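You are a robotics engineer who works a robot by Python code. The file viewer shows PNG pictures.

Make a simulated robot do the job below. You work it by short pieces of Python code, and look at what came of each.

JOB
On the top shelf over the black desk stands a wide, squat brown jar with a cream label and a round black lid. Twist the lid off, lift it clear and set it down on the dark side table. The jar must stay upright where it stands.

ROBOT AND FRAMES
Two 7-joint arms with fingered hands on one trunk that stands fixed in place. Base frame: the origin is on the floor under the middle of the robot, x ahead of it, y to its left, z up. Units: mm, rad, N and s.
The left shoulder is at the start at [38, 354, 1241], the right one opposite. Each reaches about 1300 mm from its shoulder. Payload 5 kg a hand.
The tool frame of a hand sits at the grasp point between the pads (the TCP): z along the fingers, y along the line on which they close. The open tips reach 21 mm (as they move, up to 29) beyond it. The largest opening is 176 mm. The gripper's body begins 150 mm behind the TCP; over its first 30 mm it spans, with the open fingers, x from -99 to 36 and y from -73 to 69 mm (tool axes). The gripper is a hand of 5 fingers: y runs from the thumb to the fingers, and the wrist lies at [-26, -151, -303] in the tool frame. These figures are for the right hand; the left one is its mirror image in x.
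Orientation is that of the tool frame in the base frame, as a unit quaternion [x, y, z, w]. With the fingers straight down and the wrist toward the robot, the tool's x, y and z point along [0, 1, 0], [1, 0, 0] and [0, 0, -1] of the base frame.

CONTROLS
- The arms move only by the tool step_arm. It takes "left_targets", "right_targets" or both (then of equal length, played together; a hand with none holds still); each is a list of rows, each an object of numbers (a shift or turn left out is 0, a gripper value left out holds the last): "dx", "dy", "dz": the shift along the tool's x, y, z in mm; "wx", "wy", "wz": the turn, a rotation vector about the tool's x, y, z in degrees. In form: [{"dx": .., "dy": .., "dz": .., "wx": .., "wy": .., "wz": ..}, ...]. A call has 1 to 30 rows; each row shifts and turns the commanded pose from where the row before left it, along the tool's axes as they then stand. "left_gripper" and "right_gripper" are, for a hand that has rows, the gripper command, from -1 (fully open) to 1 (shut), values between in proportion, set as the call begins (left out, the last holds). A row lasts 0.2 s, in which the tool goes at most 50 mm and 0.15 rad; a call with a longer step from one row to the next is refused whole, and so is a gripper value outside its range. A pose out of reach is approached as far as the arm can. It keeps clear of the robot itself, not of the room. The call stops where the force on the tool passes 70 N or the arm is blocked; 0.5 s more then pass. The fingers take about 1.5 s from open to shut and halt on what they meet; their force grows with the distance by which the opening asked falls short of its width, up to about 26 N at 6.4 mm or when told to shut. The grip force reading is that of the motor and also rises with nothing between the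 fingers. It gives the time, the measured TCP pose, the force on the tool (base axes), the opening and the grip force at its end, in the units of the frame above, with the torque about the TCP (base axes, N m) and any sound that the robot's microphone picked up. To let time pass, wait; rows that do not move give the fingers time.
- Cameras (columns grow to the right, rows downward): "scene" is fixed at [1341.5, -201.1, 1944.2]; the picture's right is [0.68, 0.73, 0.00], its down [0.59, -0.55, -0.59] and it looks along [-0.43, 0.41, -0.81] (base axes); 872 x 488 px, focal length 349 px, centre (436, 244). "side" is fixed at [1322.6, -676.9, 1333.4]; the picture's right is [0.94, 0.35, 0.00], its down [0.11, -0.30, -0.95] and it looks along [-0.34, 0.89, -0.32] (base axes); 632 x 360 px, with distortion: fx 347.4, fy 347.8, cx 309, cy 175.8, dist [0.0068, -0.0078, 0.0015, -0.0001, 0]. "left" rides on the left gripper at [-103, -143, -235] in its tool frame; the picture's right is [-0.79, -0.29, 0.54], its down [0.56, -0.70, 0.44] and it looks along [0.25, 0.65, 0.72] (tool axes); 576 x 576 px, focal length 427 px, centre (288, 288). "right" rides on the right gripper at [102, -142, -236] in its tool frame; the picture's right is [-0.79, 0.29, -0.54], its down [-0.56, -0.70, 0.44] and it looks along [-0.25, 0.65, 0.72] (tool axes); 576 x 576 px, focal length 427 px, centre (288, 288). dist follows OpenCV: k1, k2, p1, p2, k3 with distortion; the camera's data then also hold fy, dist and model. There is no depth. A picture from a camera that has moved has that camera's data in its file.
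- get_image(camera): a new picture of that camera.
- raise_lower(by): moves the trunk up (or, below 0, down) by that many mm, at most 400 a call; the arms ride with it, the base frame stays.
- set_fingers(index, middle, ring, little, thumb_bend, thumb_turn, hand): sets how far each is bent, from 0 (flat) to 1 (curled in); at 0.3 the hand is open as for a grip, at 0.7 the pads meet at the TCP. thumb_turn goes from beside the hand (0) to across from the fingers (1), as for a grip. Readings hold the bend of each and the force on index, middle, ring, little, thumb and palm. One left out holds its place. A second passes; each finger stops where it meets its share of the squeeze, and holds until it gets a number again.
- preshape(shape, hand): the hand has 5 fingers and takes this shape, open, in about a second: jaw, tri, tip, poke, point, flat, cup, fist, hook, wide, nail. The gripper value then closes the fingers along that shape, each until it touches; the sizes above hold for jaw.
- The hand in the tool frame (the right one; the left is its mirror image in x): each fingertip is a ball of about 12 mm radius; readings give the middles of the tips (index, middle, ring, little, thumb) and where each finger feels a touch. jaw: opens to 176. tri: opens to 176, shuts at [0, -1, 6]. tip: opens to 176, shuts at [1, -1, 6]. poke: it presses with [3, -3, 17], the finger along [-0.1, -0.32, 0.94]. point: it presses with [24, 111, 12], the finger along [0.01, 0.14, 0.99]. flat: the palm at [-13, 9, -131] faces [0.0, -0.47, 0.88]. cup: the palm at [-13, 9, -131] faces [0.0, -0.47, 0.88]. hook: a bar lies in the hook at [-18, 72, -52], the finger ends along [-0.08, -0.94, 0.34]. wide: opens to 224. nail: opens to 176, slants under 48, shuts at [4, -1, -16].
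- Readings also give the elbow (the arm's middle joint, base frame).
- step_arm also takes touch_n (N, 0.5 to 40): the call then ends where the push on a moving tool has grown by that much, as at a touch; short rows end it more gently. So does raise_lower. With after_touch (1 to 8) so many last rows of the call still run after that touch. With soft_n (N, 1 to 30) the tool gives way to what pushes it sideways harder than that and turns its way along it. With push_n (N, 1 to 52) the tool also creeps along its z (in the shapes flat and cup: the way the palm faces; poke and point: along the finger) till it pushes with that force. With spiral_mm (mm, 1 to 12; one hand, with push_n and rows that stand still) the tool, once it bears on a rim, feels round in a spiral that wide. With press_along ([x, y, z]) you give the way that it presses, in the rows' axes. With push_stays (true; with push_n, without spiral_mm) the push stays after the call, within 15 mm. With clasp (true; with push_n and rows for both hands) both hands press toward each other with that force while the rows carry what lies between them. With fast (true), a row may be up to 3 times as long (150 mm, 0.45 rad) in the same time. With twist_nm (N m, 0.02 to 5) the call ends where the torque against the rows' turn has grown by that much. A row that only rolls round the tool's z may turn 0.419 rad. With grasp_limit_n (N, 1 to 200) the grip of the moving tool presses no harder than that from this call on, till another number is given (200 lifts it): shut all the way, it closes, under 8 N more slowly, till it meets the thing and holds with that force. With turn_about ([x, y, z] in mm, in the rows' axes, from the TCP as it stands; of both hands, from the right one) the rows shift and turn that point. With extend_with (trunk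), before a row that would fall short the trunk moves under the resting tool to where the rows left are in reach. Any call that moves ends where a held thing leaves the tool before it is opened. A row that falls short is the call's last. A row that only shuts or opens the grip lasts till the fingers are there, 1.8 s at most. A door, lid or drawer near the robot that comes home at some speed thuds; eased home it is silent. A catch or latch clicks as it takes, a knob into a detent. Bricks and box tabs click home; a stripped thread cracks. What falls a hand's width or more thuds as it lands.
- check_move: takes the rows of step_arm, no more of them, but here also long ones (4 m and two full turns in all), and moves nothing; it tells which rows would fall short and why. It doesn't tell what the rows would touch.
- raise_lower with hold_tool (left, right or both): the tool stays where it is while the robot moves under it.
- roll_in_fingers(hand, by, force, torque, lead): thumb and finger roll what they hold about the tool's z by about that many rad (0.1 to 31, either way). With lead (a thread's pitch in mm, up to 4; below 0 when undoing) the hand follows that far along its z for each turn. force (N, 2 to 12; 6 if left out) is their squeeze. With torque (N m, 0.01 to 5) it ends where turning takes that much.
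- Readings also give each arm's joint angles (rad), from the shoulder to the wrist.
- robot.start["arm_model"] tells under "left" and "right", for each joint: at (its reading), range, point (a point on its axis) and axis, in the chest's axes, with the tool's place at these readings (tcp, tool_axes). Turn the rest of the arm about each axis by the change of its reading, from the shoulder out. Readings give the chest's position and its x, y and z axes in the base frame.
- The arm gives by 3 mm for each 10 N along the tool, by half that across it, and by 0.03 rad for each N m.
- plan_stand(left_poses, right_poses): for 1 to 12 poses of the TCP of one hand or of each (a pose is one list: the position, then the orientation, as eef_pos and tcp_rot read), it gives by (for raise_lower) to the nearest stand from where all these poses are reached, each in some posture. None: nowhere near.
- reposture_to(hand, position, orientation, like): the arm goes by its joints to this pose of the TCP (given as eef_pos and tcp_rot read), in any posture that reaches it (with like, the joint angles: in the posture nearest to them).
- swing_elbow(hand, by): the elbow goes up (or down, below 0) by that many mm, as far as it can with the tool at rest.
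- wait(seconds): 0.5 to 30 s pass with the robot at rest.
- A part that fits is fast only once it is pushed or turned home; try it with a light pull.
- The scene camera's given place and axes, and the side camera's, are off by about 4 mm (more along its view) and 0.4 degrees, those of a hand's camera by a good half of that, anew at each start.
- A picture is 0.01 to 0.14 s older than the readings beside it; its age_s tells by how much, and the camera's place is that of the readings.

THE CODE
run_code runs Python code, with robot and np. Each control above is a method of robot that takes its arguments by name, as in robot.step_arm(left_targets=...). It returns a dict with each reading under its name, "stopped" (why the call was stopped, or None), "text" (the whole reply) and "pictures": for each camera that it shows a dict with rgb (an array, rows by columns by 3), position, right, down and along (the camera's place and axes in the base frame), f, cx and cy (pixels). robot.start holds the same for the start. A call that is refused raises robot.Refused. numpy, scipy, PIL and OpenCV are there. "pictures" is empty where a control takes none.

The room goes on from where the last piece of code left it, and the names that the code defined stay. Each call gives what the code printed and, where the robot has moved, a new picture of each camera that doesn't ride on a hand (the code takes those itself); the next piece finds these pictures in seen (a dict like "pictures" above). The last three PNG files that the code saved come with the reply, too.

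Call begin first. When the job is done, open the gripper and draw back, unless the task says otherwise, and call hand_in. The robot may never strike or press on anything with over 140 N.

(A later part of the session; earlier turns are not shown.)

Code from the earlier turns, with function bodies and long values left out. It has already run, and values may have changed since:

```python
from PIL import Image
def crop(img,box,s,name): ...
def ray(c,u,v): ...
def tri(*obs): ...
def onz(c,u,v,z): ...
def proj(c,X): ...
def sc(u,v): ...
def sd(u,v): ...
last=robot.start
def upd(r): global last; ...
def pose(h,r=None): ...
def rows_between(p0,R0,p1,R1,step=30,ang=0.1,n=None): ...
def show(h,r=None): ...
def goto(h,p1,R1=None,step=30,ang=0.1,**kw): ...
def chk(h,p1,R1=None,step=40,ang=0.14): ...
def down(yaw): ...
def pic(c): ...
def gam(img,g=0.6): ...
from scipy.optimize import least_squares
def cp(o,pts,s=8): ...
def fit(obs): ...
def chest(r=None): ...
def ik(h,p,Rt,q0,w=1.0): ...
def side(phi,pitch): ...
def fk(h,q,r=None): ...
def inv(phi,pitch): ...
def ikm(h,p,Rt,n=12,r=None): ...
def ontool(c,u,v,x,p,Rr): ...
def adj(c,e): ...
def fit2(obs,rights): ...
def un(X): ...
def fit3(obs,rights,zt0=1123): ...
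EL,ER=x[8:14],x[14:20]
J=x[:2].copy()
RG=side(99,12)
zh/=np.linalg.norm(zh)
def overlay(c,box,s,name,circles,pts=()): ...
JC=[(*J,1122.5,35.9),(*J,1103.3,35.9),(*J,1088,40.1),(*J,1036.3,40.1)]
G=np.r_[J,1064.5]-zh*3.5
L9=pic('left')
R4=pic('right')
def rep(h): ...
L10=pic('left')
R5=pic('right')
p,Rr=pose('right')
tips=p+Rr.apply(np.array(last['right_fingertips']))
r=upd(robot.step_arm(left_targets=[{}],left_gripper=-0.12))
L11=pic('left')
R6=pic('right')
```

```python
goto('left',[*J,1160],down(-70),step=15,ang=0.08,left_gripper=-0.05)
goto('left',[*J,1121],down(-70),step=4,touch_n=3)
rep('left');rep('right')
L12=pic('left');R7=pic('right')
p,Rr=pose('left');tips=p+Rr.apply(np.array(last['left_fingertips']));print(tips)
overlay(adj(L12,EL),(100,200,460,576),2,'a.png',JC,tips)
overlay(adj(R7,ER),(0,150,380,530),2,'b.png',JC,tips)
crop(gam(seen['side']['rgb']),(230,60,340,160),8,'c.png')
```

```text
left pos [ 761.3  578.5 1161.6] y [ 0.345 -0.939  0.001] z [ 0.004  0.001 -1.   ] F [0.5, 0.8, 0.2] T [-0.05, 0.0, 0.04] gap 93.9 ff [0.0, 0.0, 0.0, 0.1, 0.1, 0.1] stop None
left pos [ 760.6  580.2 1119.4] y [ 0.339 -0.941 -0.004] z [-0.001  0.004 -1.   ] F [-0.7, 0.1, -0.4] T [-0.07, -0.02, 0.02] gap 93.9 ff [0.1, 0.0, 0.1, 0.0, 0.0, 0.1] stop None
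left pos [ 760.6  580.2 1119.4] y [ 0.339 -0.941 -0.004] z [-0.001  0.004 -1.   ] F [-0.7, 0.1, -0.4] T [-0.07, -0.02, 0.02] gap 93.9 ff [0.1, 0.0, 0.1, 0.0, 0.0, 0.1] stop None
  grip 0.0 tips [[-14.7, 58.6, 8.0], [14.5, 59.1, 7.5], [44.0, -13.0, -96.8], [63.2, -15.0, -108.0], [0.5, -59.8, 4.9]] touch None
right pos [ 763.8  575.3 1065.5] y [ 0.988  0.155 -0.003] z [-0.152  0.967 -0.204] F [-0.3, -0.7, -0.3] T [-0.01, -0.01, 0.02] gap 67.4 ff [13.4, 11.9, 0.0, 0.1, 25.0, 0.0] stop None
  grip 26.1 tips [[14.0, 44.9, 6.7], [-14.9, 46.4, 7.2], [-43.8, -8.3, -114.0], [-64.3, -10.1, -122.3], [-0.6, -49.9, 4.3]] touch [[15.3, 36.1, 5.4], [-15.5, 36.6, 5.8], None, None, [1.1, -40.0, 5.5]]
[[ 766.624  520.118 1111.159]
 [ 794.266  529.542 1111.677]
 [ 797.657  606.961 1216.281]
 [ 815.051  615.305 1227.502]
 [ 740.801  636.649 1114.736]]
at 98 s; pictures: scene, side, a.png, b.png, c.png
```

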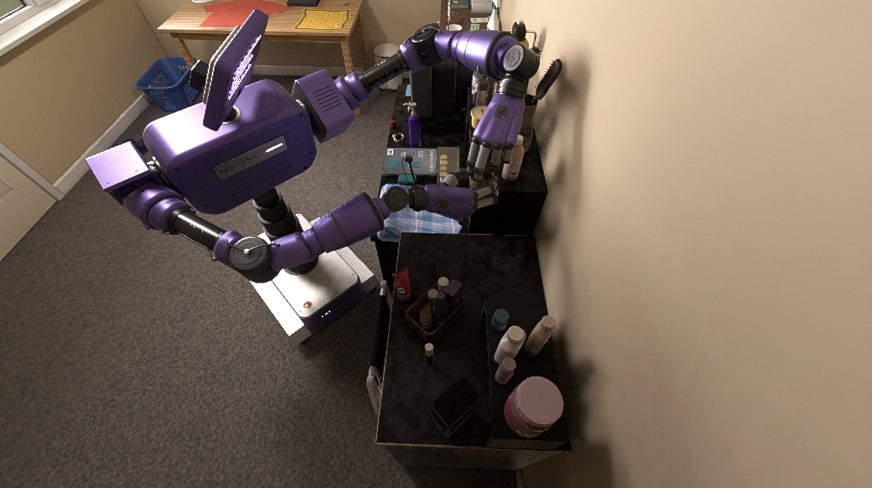

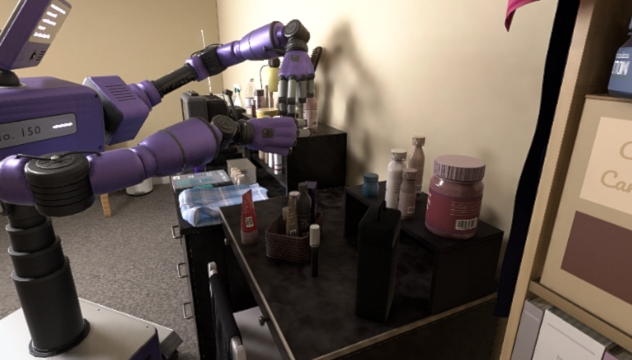

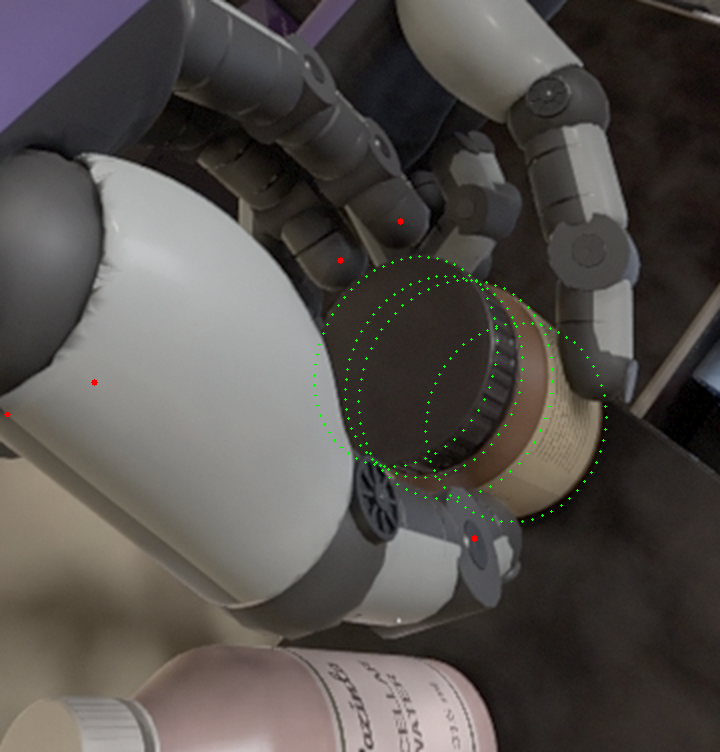

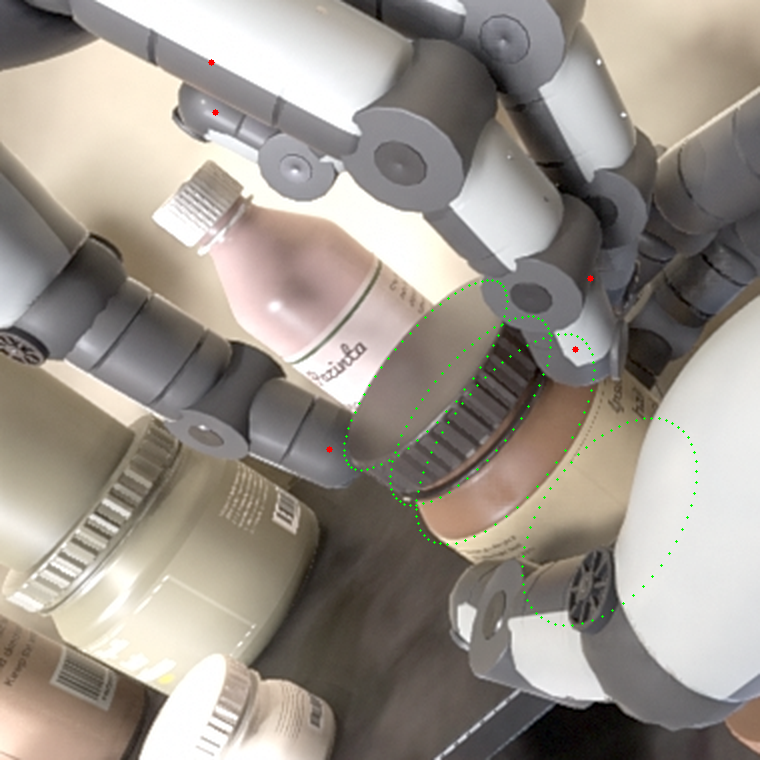

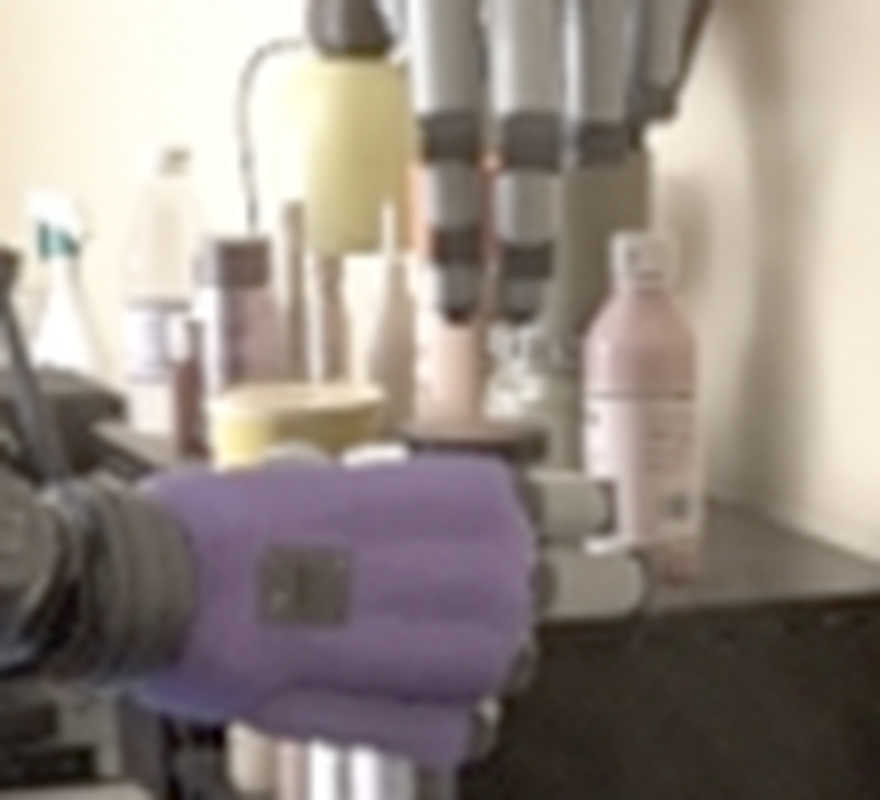

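```python
r=upd(robot.step_arm(left_targets=[dict(dz=-1.5,dy=2),{}]))
r=upd(robot.step_arm(left_targets=[{},{}],left_gripper=1,grasp_limit_n=4));rep('left');rep('right')
r=upd(robot.wait(seconds=0.6));rep('left');rep('right')
def lidc():
    r=last;t=r['left_touch'];pts=np.array([t[0],t[1],t[4]],float);p,Rr=pose('left')
    s=least_squares(lambda c:np.hypot(pts[:,0]-c[0],pts[:,1]-c[1])-c[2],[0,0,35]).x
    return s,p+Rr.apply([s[0],s[1],pts[:,2].mean()])
print(lidc())
R8=pic('right');overlay(adj(R8,ER),(100,220,380,530),3,'b.png',JC)
```

```text
left pos [ 761.4  576.5 1121.7] y [ 0.339 -0.941 -0.002] z [-0.     0.002 -1.   ] F [-0.2, -1.4, 1.7] T [-0.04, 0.01, -0.01] gap 64.4 ff [1.4, 2.6, 0.0, 0.0, 2.8, 0.0] stop None
  grip 3.7 tips [[-15.0, 43.7, 6.8], [15.2, 41.8, 7.0], [43.4, -13.1, -102.1], [63.1, -14.2, -113.0], [0.2, -49.6, 4.4]] touch [[-11.9, 32.5, 7.2], [13.0, 31.6, 7.4], None, None, [1.0, -38.0, 5.3]]
right pos [ 763.6  575.6 1065.5] y [ 0.988  0.156 -0.004] z [-0.153  0.967 -0.203] F [-0.6, 0.8, -0.6] T [-0.03, 0.02, 0.02] gap 67.4 ff [13.0, 11.8, 0.1, 0.0, 25.2, 0.0] stop None
  grip 26.3 tips [[14.0, 44.9, 6.7], [-14.9, 46.4, 7.2], [-43.8, -8.3, -114.0], [-64.3, -10.1, -122.3], [-0.6, -49.9, 4.3]] touch [[14.6, 35.8, 5.9], [-13.9, 36.7, 5.6], None, None, [0.7, -40.1, 6.2]]
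left pos [ 761.5  576.4 1121.5] y [ 0.339 -0.941 -0.002] z [-0.     0.002 -1.   ] F [1.3, 0.0, 0.7] T [-0.07, -0.05, -0.02] gap 64.5 ff [1.7, 3.4, 0.0, 0.0, 4.1, 0.0] stop None
  grip 4.5 tips [[-15.5, 41.7, 7.4], [15.2, 41.8, 7.0], [44.4, -11.3, -108.8], [63.8, -11.4, -117.4], [0.2, -49.6, 4.4]] touch [[-12.2, 31.7, 7.3], [13.5, 32.1, 6.9], None, None, [0.9, -37.8, 5.6]]
right pos [ 763.6  575.6 1065.5] y [ 0.988  0.156 -0.004] z [-0.153  0.967 -0.203] F [-1.5, 0.8, 0.1] T [-0.04, 0.02, 0.0] gap 67.4 ff [13.0, 11.9, 0.0, 0.1, 25.1, 0.0] stop None
  grip 25.9 tips [[14.0, 44.9, 6.7], [-14.9, 46.4, 7.2], [-43.8, -8.3, -114.0], [-64.3, -10.1, -122.3], [-0.6, -49.9, 4.3]] touch [[15.2, 35.8, 6.0], [-14.5, 37.3, 5.7], None, None, [1.2, -40.1, 5.9]]
(array([ 1.174, -1.764, 36.037]), array([ 762.004,  578.47 , 1114.904]))
at 101 s; pictures: scene, side, b.png
```

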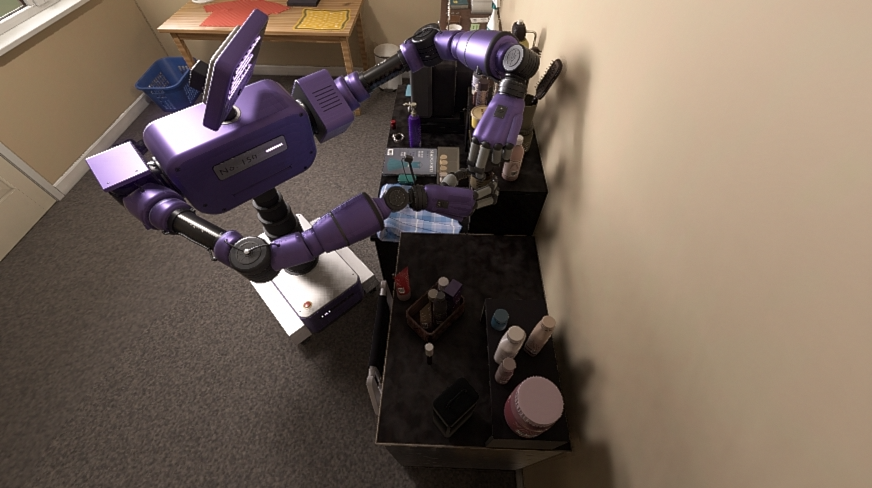

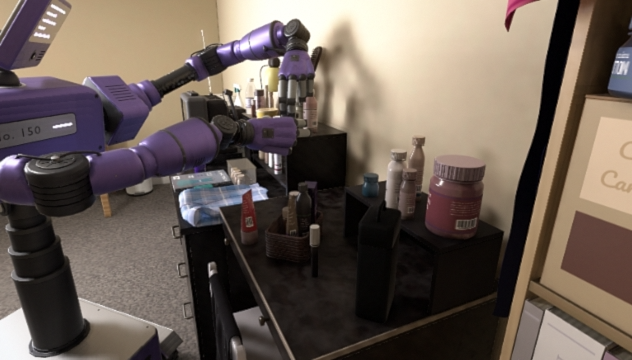

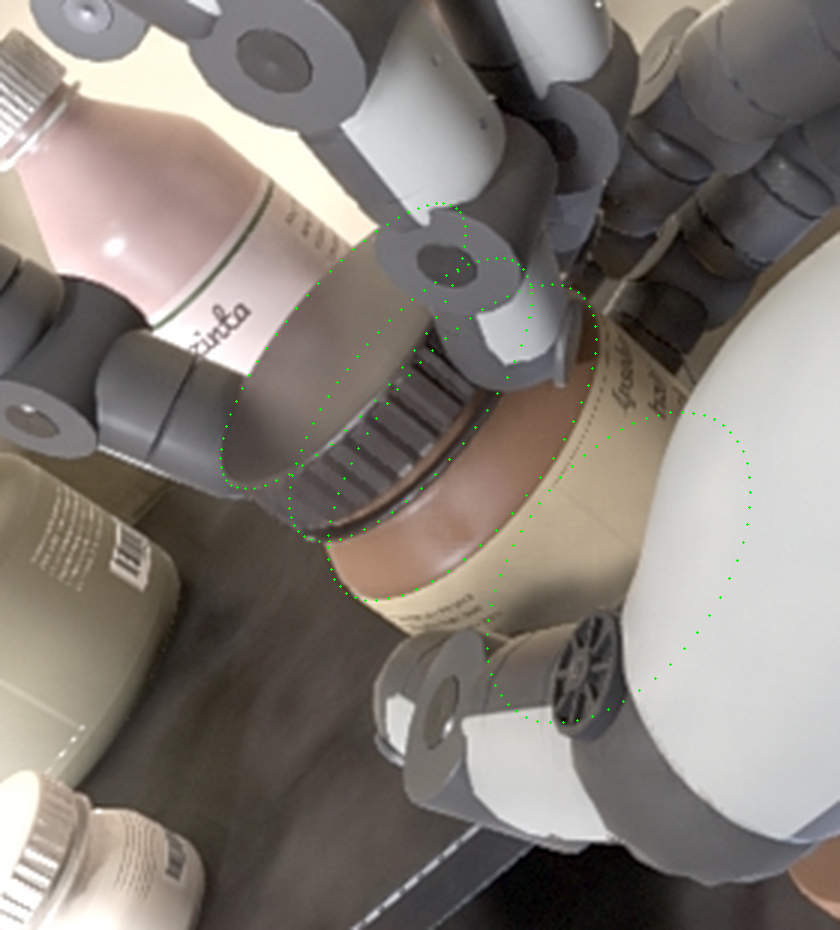

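```python
r=upd(robot.step_arm(left_targets=[{},{},{}],left_gripper=1,grasp_limit_n=200));rep('left');show('right')
print(lidc())
def yawof(h='left'):
    y=pose(h)[1].apply([0,1,0]);return np.degrees(np.arctan2(y[1],y[0]))
ims=[pic('right')]
for i in range(3):
    r=upd(robot.step_arm(left_targets=[dict(wz=-1.7)]*3,turn_about=[0.3,-1.9,0],twist_nm=2.0));print('yaw',yawof());show('left');show('right')
    ims.append(pic('right'))
    if r['stopped']:break
print(r['text'][-500:])
Image.fromarray(np.hstack([gam(x['rgb'][250:480,150:350],.7) for x in ims])).resize((len(ims)*400,460),Image.LANCZOS).save('a.png')
```

```text
left pos [ 761.5  576.6 1121.3] y [ 0.339 -0.941 -0.002] z [-0.     0.002 -1.   ] F [0.8, -0.7, -0.4] T [0.01, -0.04, 0.03] gap 61.4 ff [11.7, 14.3, 0.1, 0.0, 25.2, 0.0] stop None
  grip 25.9 tips [[-15.3, 40.7, 6.9], [14.4, 40.6, 7.1], [43.3, -8.1, -113.7], [65.0, -9.3, -123.0], [0.3, -49.0, 4.8]] touch [[-12.5, 31.6, 6.8], [13.7, 32.3, 6.9], None, None, [0.7, -37.7, 4.7]]
right pos [ 763.7  575.6 1065.5] y [ 0.988  0.155 -0.003] z [-0.152  0.967 -0.204] F [-0.8, 0.3, 0.8] T [-0.03, 0.0, -0.02] gap 67.7 ff [13.1, 11.8, 0.0, 0.1, 25.2, 0.0] stop None
(array([ 1.497, -1.641, 36.068]), array([ 762.351,  578.663, 1115.17 ]))
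yaw -65.62682234084967
left pos [ 761.9  576.8 1121. ] y [ 0.413 -0.911 -0.003] z [-0.006  0.001 -1.   ] F [-2.8, -0.8, 0.3] T [-0.04, -0.02, -0.37] gap 60.3 ff [11.4, 15.5, 0.0, 0.1, 25.6, 0.0] stop None
right pos [ 760.9  575.6 1064.7] y [ 0.987  0.162 -0.008] z [-0.161  0.966 -0.204] F [0.8, 0.7, 1.7] T [-0.05, 0.02, 0.31] gap 67.7 ff [14.0, 12.5, 0.0, 0.0, 25.3, 0.0] stop None
yaw -60.81637135121169
left pos [ 761.4  576.6 1120.8] y [ 0.488 -0.873 -0.003] z [-0.004  0.001 -1.   ] F [-1.5, -3.3, 0.2] T [-0.14, -0.01, -0.69] gap 60.2 ff [12.7, 14.7, 0.0, 0.0, 24.3, 0.0] stop None
right pos [ 761.8  576.3 1065.2] y [ 0.984  0.176 -0.006] z [-0.173  0.963 -0.205] F [1.9, 2.2, 3.7] T [-0.07, 0.03, 0.67] gap 67.5 ff [14.4, 13.7, 0.0, 0.0, 25.6, 0.0] stop None
yaw -55.81193053586595
left pos [ 761.9  576.7 1120.9] y [ 0.562 -0.827 -0.004] z [-0.006  0.    -1.   ] F [-0.4, -0.6, 1.3] T [0.0, -0.02, -0.56] gap 60.2 ff [13.3, 13.3, 0.1, 0.0, 24.1, 0.0] stop None
right pos [ 761.5  576.1 1065.1] y [ 0.984  0.176 -0.007] z [-0.173  0.962 -0.209] F [0.7, 1.0, 2.2] T [-0.04, -0.04, 0.59] gap 67.6 ff [13.9, 13.2, 0.1, 0.0, 26.7, 0.1] stop None
1, 47.2, 6.8], [-43.8, -8.3, -114.0], [-64.3, -10.1, -122.3], [0.6, -48.9, 4.7]]
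right_touch: [[15.5, 36.8, 5.8], [-14.6, 38.3, 5.9], -, -, [0.8, -39.4, 6.7]]
right_joint angles: [1.632, -0.255, -1.464, 1.143, -2.594, 0.382, -0.805]
right_elbow: [529.8, -189.1, 1079.8]
left joints allow a turn about the tool's z of: [1.047, -2.793]
trunk travel left (down, up): [-280.0, 521.0]
chest position: [54.3, -0.6, 1120.4]
chest axes: [[0.9862, 0.0, -0.1653], [0.0, 1.0, -0.0001], [0.1653, 0.0001, 0.9862]]
at 105 s; pictures: scene, side, a.png
```

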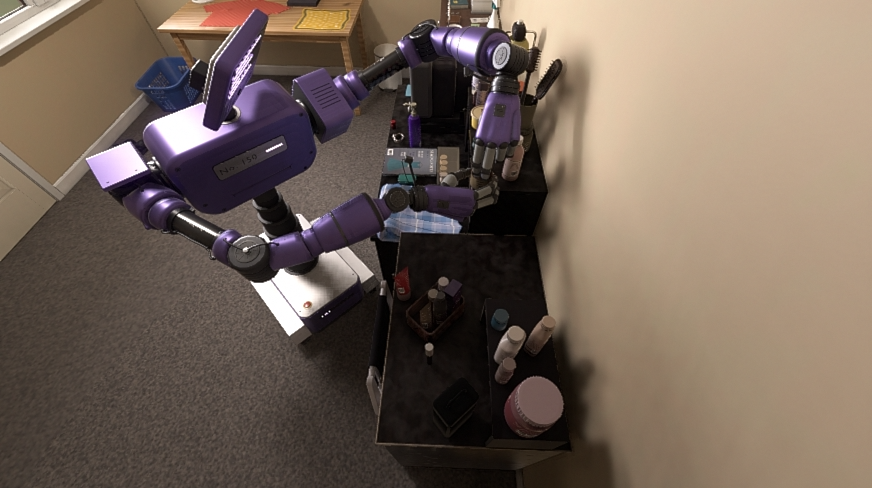

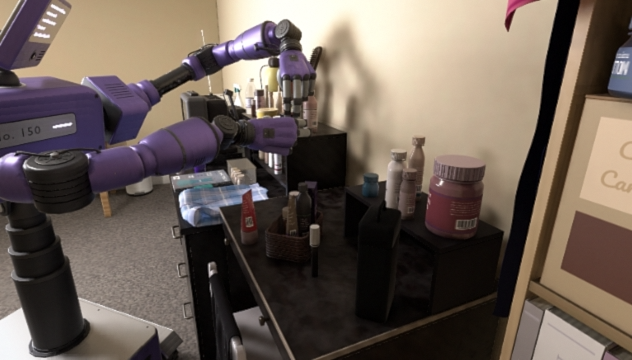

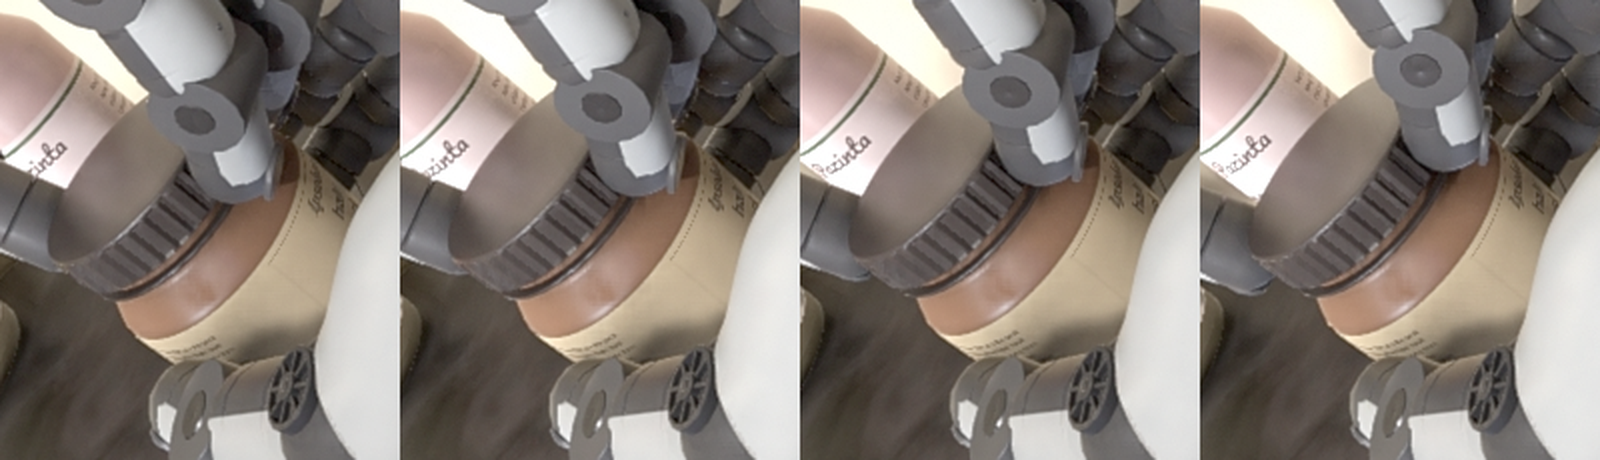

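```python
ims=[pic('right')]
for i in range(3):
    r=upd(robot.step_arm(left_targets=[dict(wz=-2.5)]*4,turn_about=[0.3,-1.9,0],twist_nm=1.5));print('yaw',yawof());show('left');show('right')
    ims.append(pic('right'))
    if r['stopped']:break
rep('left');print(lidc())
Image.fromarray(np.hstack([gam(x['rgb'][250:480,150:350],.7) for x in ims])).resize((len(ims)*400,460),Image.LANCZOS).save('a.png')
Image.fromarray(np.hstack([gam(pic('left')['rgb'],.8),gam(ims[-1]['rgb'],.8)])).save('b.png')
```

```text
yaw -45.0782158494322
left pos [ 764.2  578.4 1122. ] y [ 0.706 -0.708 -0.004] z [-0.006 -0.    -1.   ] F [2.6, 1.6, 0.2] T [0.05, 0.03, -0.1] gap 60.2 ff [13.6, 12.9, 0.0, 0.0, 24.2, 0.0] stop None
right pos [ 761.4  574.  1065.6] y [ 0.986  0.164 -0.005] z [-0.161  0.965 -0.205] F [-3.1, -1.3, 1.0] T [-0.01, -0.1, 0.14] gap 67.6 ff [12.8, 11.8, 0.0, 0.1, 27.5, 0.1] stop None
yaw -34.872350456269686
left pos [ 764.1  578.4 1122.1] y [ 0.82  -0.572 -0.001] z [-0.002 -0.001 -1.   ] F [2.3, 0.4, -0.1] T [0.03, -0.03, -0.04] gap 60.2 ff [12.6, 14.7, 0.1, 0.1, 25.7, 0.0] stop None
right pos [ 763.   575.3 1064.6] y [ 0.987  0.161 -0.002] z [-0.158  0.966 -0.204] F [-2.0, -0.9, -0.7] T [-0.06, -0.11, 0.03] gap 67.6 ff [13.2, 12.1, 0.1, 0.0, 27.2, 0.1] stop None
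yaw -24.749928810909918
left pos [ 763.9  578.6 1122. ] y [ 0.908 -0.419  0.   ] z [ 0.  0. -1.] F [1.4, 0.5, 1.1] T [0.05, 0.03, -0.06] gap 60.1 ff [12.0, 15.0, 0.0, 0.1, 25.9, 0.0] stop None
right pos [ 763.   575.6 1064.5] y [ 0.987  0.16  -0.002] z [-0.157  0.966 -0.204] F [-1.2, -1.0, -0.6] T [0.0, -0.04, 0.1] gap 67.5 ff [13.1, 12.0, 0.0, 0.0, 27.1, 0.0] stop None
left pos [ 763.9  578.6 1122. ] y [ 0.908 -0.419  0.   ] z [ 0.  0. -1.] F [1.4, 0.5, 1.1] T [0.05, 0.03, -0.06] gap 60.1 ff [12.0, 15.0, 0.0, 0.1, 25.9, 0.0] stop None
  grip 26.0 tips [[-14.4, 39.9, 7.3], [15.9, 39.7, 6.9], [43.3, -8.1, -113.7], [65.0, -9.3, -123.0], [-1.6, -49.3, 5.1]] touch [[-11.8, 30.7, 7.1], [13.8, 30.6, 5.9], None, None, [0.5, -39.1, 4.6]]
(array([ 0.868, -3.051, 36.051]), array([ 761.492,  580.666, 1116.133]))
at 109 s; pictures: scene, side, a.png, b.png
```

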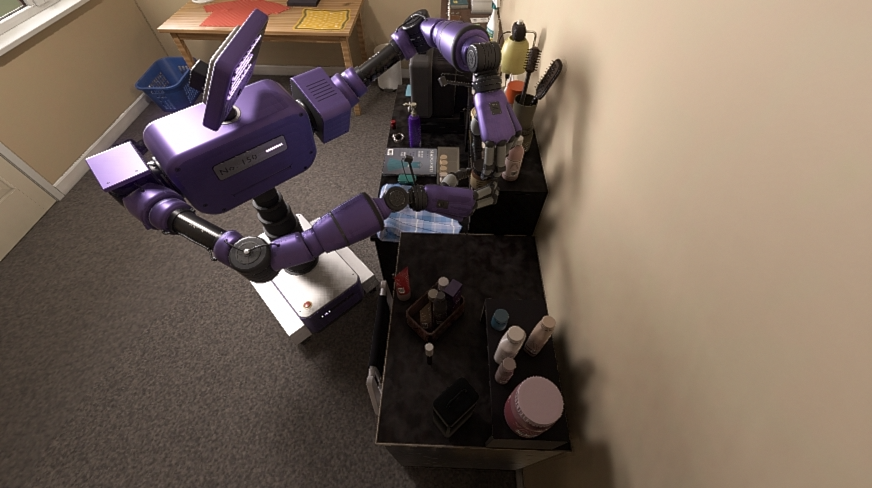

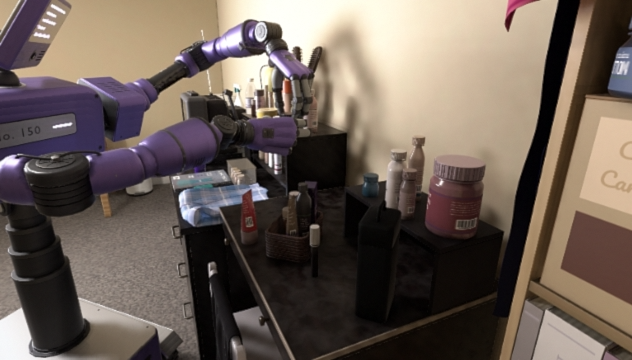

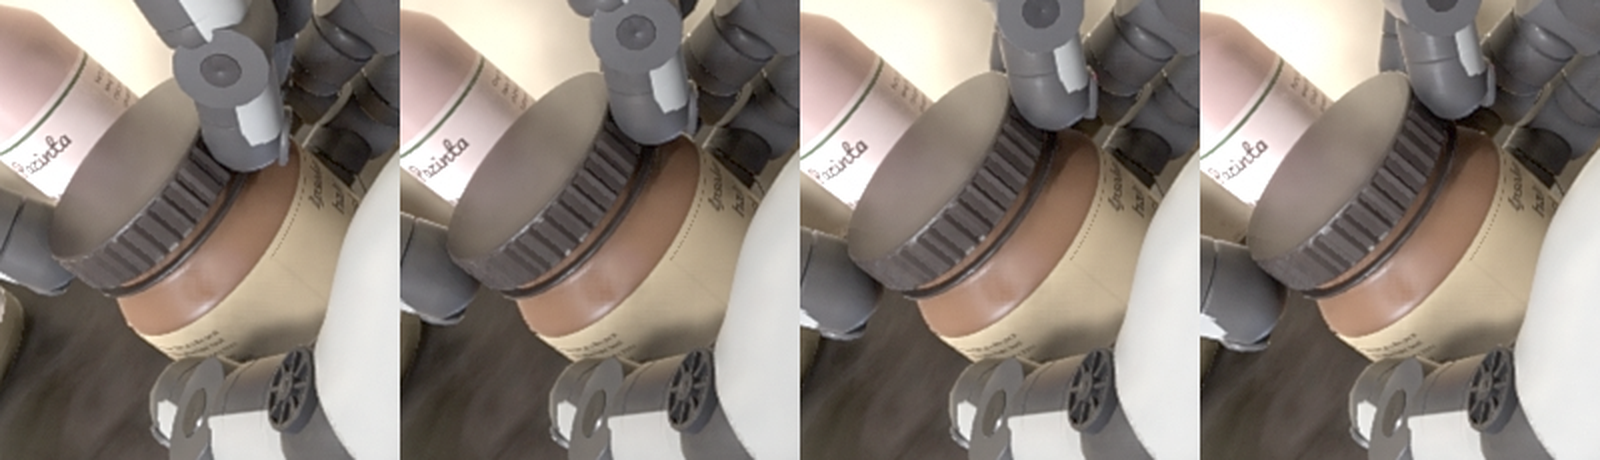

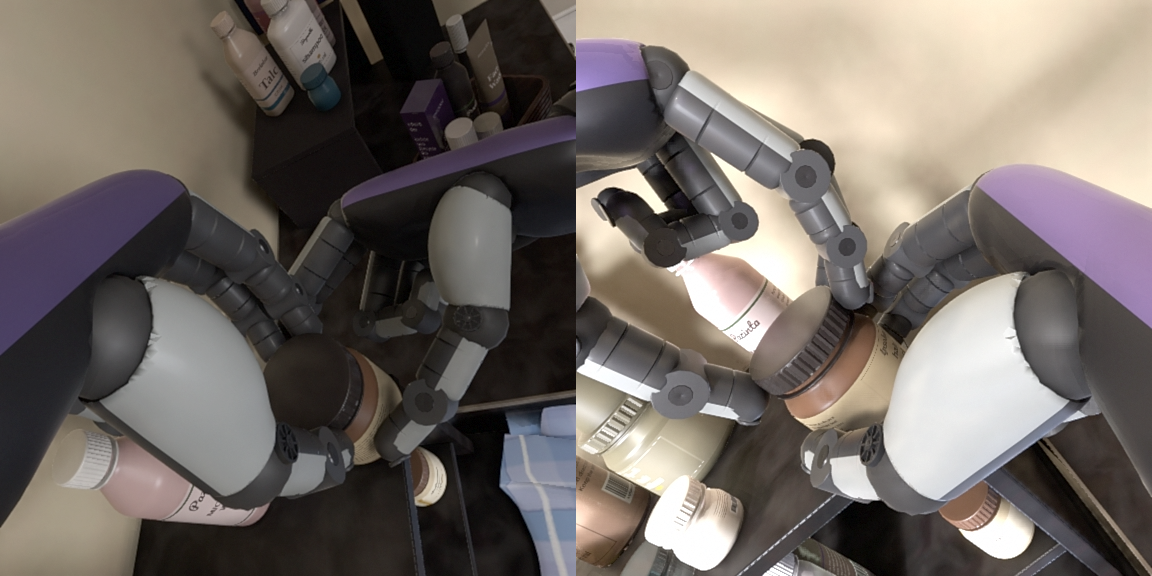

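```python
C=np.array([762.0,579.0]);total=42.;Z0=1121.5
def stroke(y0=-75,dy=50,lim=14,rise=0.5):
    global total,Z0
    r=upd(robot.step_arm(left_targets=[{}],left_gripper=0.02))
    print('open',r['left_finger_gap'],r['left_finger forces'],r['left_force'])
    Rt=down(y0);p1=np.r_[C,Z0]+Rt.apply([0,2.2,0])
    p0,R0=pose('left')
    r=upd(robot.step_arm(left_targets=rows_between(p0,R0,p1,Rt,ang=0.12)+[{}],twist_nm=0.3))
    if r['stopped']: print('STOP back',r['stopped']);return False
    p0,R0=pose('left')
    if np.linalg.norm(p0-p1)>1.5:
        r=upd(robot.step_arm(left_targets=rows_between(p0,R0,p1,Rt)+[{}]))
    r=upd(robot.step_arm(left_targets=[{},{}],left_gripper=1,grasp_limit_n=lim))
    if min(r['left_finger forces'][i] for i in (0,1,4))<2:
        r=upd(robot.wait(seconds=0.6))
    show('left')
    if min(r['left_finger forces'][i] for i in (0,1,4))<1: print('no grip');return False
    s,X=lidc();print(' lid',s,X)
    ya=yawof();n=10
    r=upd(robot.step_arm(left_targets=[dict(wz=-dy/n,dz=-rise/n)]*n+[{}],turn_about=[0.3,float(np.clip(s[1],-3.5,-1)),0],twist_nm=0.8))
    total+=yawof()-ya;Z0+=rise
    show('left');show('right');print(' total',total)
    return not r['stopped']
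ims=[]
for k in range(2):
    ok=stroke();ims.append(pic('right'))
    if not ok:break
Image.fromarray(np.hstack([gam(x['rgb'][250:480,150:350],.7) for x in ims])).resize((len(ims)*600,690),Image.LANCZOS).save('a.png')
```

```text
open 85.9 [0.1, 0.0, 0.0, 0.0, 0.0, 0.0] [0.1, -0.4, 1.0]
left pos [ 763.1  578.6 1121.9] y [ 0.26  -0.966  0.002] z [-0.002 -0.002 -1.   ] F [-0.6, -0.6, -0.2] T [-0.04, -0.01, 0.0] gap 62.9 ff [7.2, 7.3, 0.0, 0.1, 13.6, 0.0] stop None
 lid [-1.159 -0.944 35.663] [ 761.724  579.196 1115.701]
left pos [ 763.   578.  1122.2] y [ 0.907 -0.421 -0.002] z [-0.     0.004 -1.   ] F [-1.7, -1.3, 0.0] T [-0.03, 0.06, -0.09] gap 62.2 ff [7.2, 6.3, 0.0, 0.0, 14.2, 0.1] stop None
right pos [ 762.8  576.1 1065.4] y [ 0.987  0.158 -0.006] z [-0.156  0.966 -0.205] F [1.2, -0.4, 1.8] T [0.04, 0.02, 0.05] gap 68.0 ff [14.1, 13.4, 0.1, 0.0, 26.1, 0.1] stop None
 total 92.03142175403957
open 85.9 [0.0, 0.0, 0.1, 0.0, 0.0, 0.0] [-0.3, 0.7, -0.4]
left pos [ 763.9  577.9 1121.9] y [ 0.258 -0.966 -0.004] z [-0.004  0.003 -1.   ] F [1.0, -0.6, -0.3] T [0.03, -0.02, 0.04] gap 62.8 ff [7.2, 6.6, 0.1, 0.1, 13.1, 0.1] stop None
 lid [-0.749  0.018 35.702] [ 763.152  577.712 1115.369]
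left pos [ 764.8  578.3 1122.9] y [ 0.91  -0.415 -0.007] z [-0.007  0.003 -1.   ] F [-1.1, 0.0, 0.6] T [0.1, 0.01, -0.03] gap 61.8 ff [7.4, 6.1, 0.1, 0.0, 13.7, 0.0] stop None
right pos [ 762.7  575.9 1065.5] y [ 0.987  0.16  -0.004] z [-0.158  0.967 -0.201] F [0.3, 0.0, 1.8] T [0.04, -0.04, 0.07] gap 67.8 ff [13.4, 13.9, 0.0, 0.0, 26.7, 0.1] stop None
 total 142.60477060422008
at 126 s; pictures: scene, side, a.png
```

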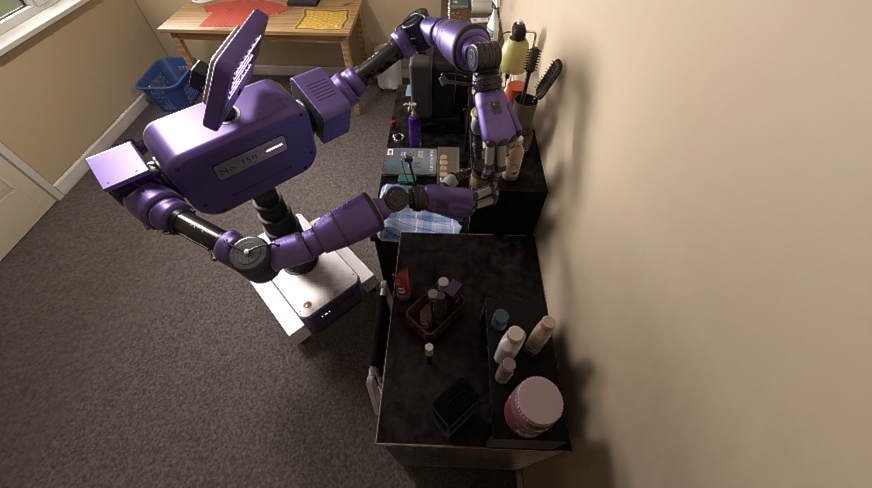

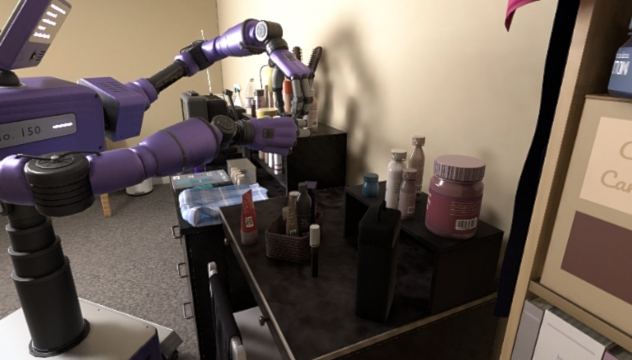

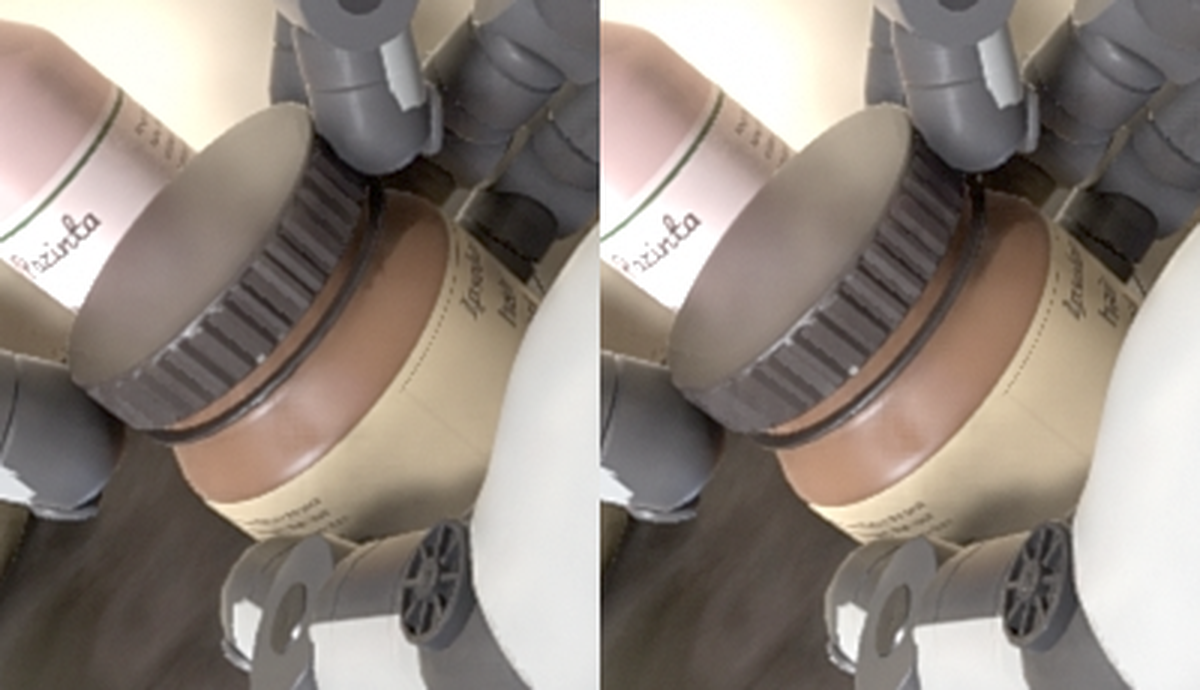

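```python
def pull(d=2.5):
    r=upd(robot.step_arm(left_targets=[{},{},{}]));f0=np.array(r['left_force']);z0=r['left_eef_pos'][2]
    r=upd(robot.step_arm(left_targets=[dict(dz=-d/2)]*2+[{}]*4));f1=np.array(r['left_force'])
    print(' pull: F',f0,'->',f1,'dz',round(r['left_eef_pos'][2]-z0,1),'right F',r['right_force'],r['right_eef_pos'])
    free=f1[2]>-1.5
    if not free: upd(robot.step_arm(left_targets=[dict(dz=d/2)]*2+[{}]))
    return free
ims=[]
for k in range(3):
    ok=stroke()
    if not ok:break
    fr=pull();ims.append(pic('right'))
    if fr:print('maybe free');break
Image.fromarray(np.hstack([gam(x['rgb'][250:480,150:350],.7) for x in ims])).resize((len(ims)*500,575),Image.LANCZOS).save('a.png')
```

```text
open 85.2 [0.0, 0.1, 0.0, 0.0, 0.1, 0.1] [-0.5, 1.3, 0.2]
left pos [ 761.9  577.5 1122.4] y [ 0.252 -0.968 -0.006] z [-0.005  0.005 -1.   ] F [0.5, -0.6, -0.7] T [-0.07, -0.03, -0.01] gap 62.2 ff [5.5, 7.1, 0.1, 0.1, 12.4, 0.1] stop None
 lid [ 1.757 -1.071 36.041] [ 763.301  579.013 1116.201]
left pos [ 762.6  576.9 1123.4] y [ 0.905 -0.425 -0.003] z [-0.003  0.001 -1.   ] F [0.1, 0.9, -0.2] T [-0.05, 0.02, -0.08] gap 60.7 ff [6.2, 7.9, 0.0, 0.0, 13.8, 0.1] stop None
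right pos [ 762.3  575.  1065.3] y [ 0.988  0.157 -0.005] z [-0.155  0.967 -0.204] F [-0.2, -1.5, 1.5] T [0.01, -0.03, 0.07] gap 67.5 ff [13.1, 13.1, 0.1, 0.0, 27.3, 0.0] stop None
 total 192.8510945620397
 pull: F [ 0.3  1.9 -0.5] -> [ 0.   0.7 -5.3] dz 0.7 right F [-0.2, -0.1, 3.4] [762.3, 575.4, 1065.8]
open 86.2 [0.0, 0.0, 0.1, 0.1, 0.0, 0.0] [-0.2, -1.0, 1.3]
left pos [ 760.8  576.7 1121.5] y [ 0.262 -0.965 -0.004] z [-0.004  0.003 -1.   ] F [-0.1, 0.1, 0.4] T [-0.03, 0.0, 0.0] gap 63.3 ff [6.9, 4.9, 0.1, 0.0, 12.6, 0.0] stop None
 lid [ 0.699 -1.153 35.947] [ 761.143  578.019 1114.936]
left pos [ 763.   576.  1122.7] y [ 0.908 -0.419 -0.003] z [-0.002  0.003 -1.   ] F [-1.6, -0.7, 0.1] T [0.09, -0.05, -0.08] gap 62.9 ff [8.5, 6.0, 0.2, 0.1, 14.0, 0.0] stop None
right pos [ 761.9  575.  1065.3] y [ 0.987  0.16  -0.004] z [-0.158  0.967 -0.201] F [-1.0, -0.7, 0.8] T [-0.06, -0.01, -0.07] gap 67.5 ff [13.6, 13.4, 0.0, 0.1, 26.7, 0.0] stop None
 total 242.92767845445505
 pull: F [-1.1  1.1  0. ] -> [ 0.5  0.4 -3.3] dz 0.9 right F [-0.5, -0.1, 3.7] [762.7, 576.7, 1065.3]
open 85.9 [0.1, 0.0, 0.0, 0.0, 0.0, 0.0] [-0.1, 0.0, -0.6]
left pos [ 762.4  577.4 1122.1] y [ 0.26  -0.966  0.004] z [ 0.003 -0.004 -1.   ] F [0.3, -0.8, 0.2] T [-0.06, -0.03, 0.03] gap 63.9 ff [7.4, 4.8, 0.0, 0.0, 12.1, 0.0] stop None
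 lid [-0.264  0.36  35.762] [ 762.254  576.96  1115.801]
left pos [ 764.   578.1 1122.9] y [ 0.907 -0.421 -0.   ] z [-0.002 -0.004 -1.   ] F [-1.8, 0.7, 0.1] T [-0.05, 0.06, -0.03] gap 62.4 ff [6.9, 4.7, 0.1, 0.1, 13.5, 0.1] stop None
right pos [ 763.2  574.8 1066.4] y [ 0.988  0.156 -0.004] z [-0.154  0.967 -0.201] F [1.5, -1.7, 0.4] T [0.05, 0.03, -0.07] gap 67.5 ff [13.7, 13.4, 0.0, 0.1, 26.5, 0.1] stop None
 total 292.9590759626101
 pull: F [-1.9  1.6  0.7] -> [-1.   0.4  0.4] dz 1.8 right F [1.5, -0.8, -0.1] [763.0, 574.9, 1066.5]
maybe free
at 158 s; pictures: scene, side, a.png
```

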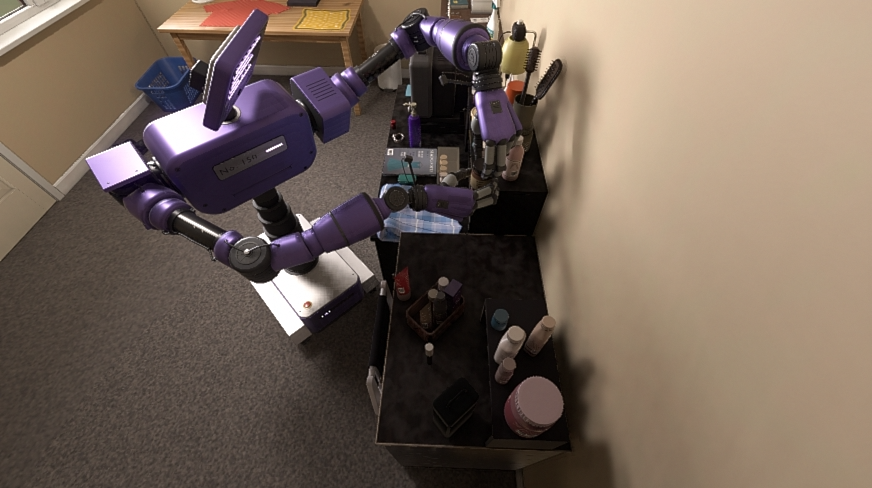

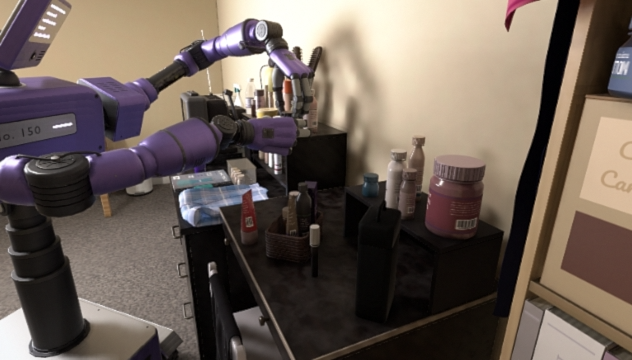

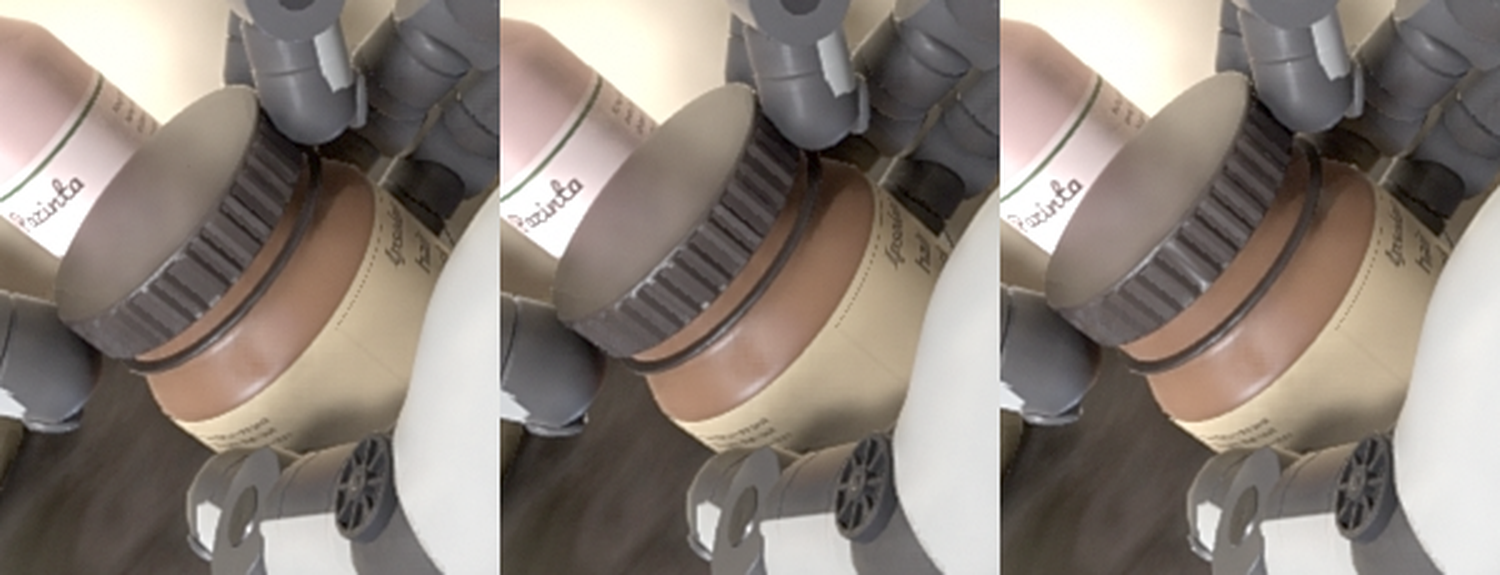

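```python
r=upd(robot.step_arm(left_targets=[dict(dz=1.25)]*2+[{}]*2));show('left')
r=upd(robot.step_arm(left_targets=[{}],left_gripper=0.02))
pa,Ra=pose('left')
Rt=down(-45)
goto('left',np.r_[762.0,578.3,pa[2]+4.2]+Rt.apply([0,1.5,0]),Rt,ang=0.1)
r=upd(robot.step_arm(left_targets=[{},{}],left_gripper=1,grasp_limit_n=6))
r=upd(robot.step_arm(left_targets=[{},{},{}],left_gripper=1,grasp_limit_n=12));rep('left');print(lidc())
R9=pic('right')
r=upd(robot.step_arm(left_targets=[dict(dz=-1.5)]*8+[{}]*2,touch_n=3));rep('left');show('right')
R10=pic('right')
Image.fromarray(np.hstack([gam(x['rgb'][230:480,130:350],.7) for x in (R9,R10)])).resize((2*660,750),Image.LANCZOS).save('a.png')
```

```text
left pos [ 763.5  579.3 1123.3] y [ 0.905 -0.425  0.002] z [ 0.001 -0.002 -1.   ] F [-1.5, -1.0, -0.2] T [-0.02, 0.0, -0.03] gap 63.2 ff [7.2, 5.5, 0.1, 0.0, 13.7, 0.0] stop None
left pos [ 763.1  576.9 1127.7] y [ 0.706 -0.708 -0.004] z [-0.002  0.004 -1.   ] F [0.1, -0.1, 0.4] T [-0.08, 0.01, 0.06] gap 86.9 ff [0.1, 0.0, 0.1, 0.0, 0.0, 0.1] stop None
left pos [ 763.4  577.  1127.7] y [ 0.709 -0.705 -0.002] z [-0.001  0.002 -1.   ] F [-0.4, -0.2, 0.3] T [-0.02, 0.01, 0.01] gap 61.8 ff [7.1, 4.4, 0.0, 0.1, 11.3, 0.0] stop None
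  grip 12.5 tips [[-16.0, 40.3, 6.8], [14.5, 40.0, 6.9], [44.5, -9.4, -114.4], [64.4, -10.4, -122.4], [-0.2, -48.8, 5.1]] touch [[-13.7, 32.1, 7.2], [12.0, 31.0, 6.1], None, None, [-1.1, -38.2, 5.8]]
(array([-2.292, -2.134, 36.085]), array([ 760.266,  576.891, 1121.336]))
left pos [ 763.9  576.1 1139.8] y [ 0.709 -0.705 -0.002] z [-0.001  0.002 -1.   ] F [-1.0, 0.0, -0.5] T [-0.02, 0.04, 0.0] gap 61.8 ff [7.0, 4.3, 0.0, 0.0, 11.4, 0.1] stop None
  grip 12.1 tips [[-16.0, 40.3, 6.8], [14.5, 40.0, 6.9], [43.7, -9.4, -114.6], [64.4, -10.4, -122.4], [-0.2, -48.8, 5.1]] touch [[-12.8, 31.9, 6.9], [12.2, 31.1, 6.7], None, None, [-1.6, -37.6, 4.7]]
right pos [ 762.9  575.2 1066.1] y [ 0.988  0.157 -0.005] z [-0.155  0.967 -0.204] F [-0.4, -0.8, -1.1] T [0.01, -0.02, 0.03] gap 67.7 ff [13.6, 12.7, 0.0, 0.1, 26.1, 0.0] stop None
at 167 s; pictures: scene, side, a.png
```

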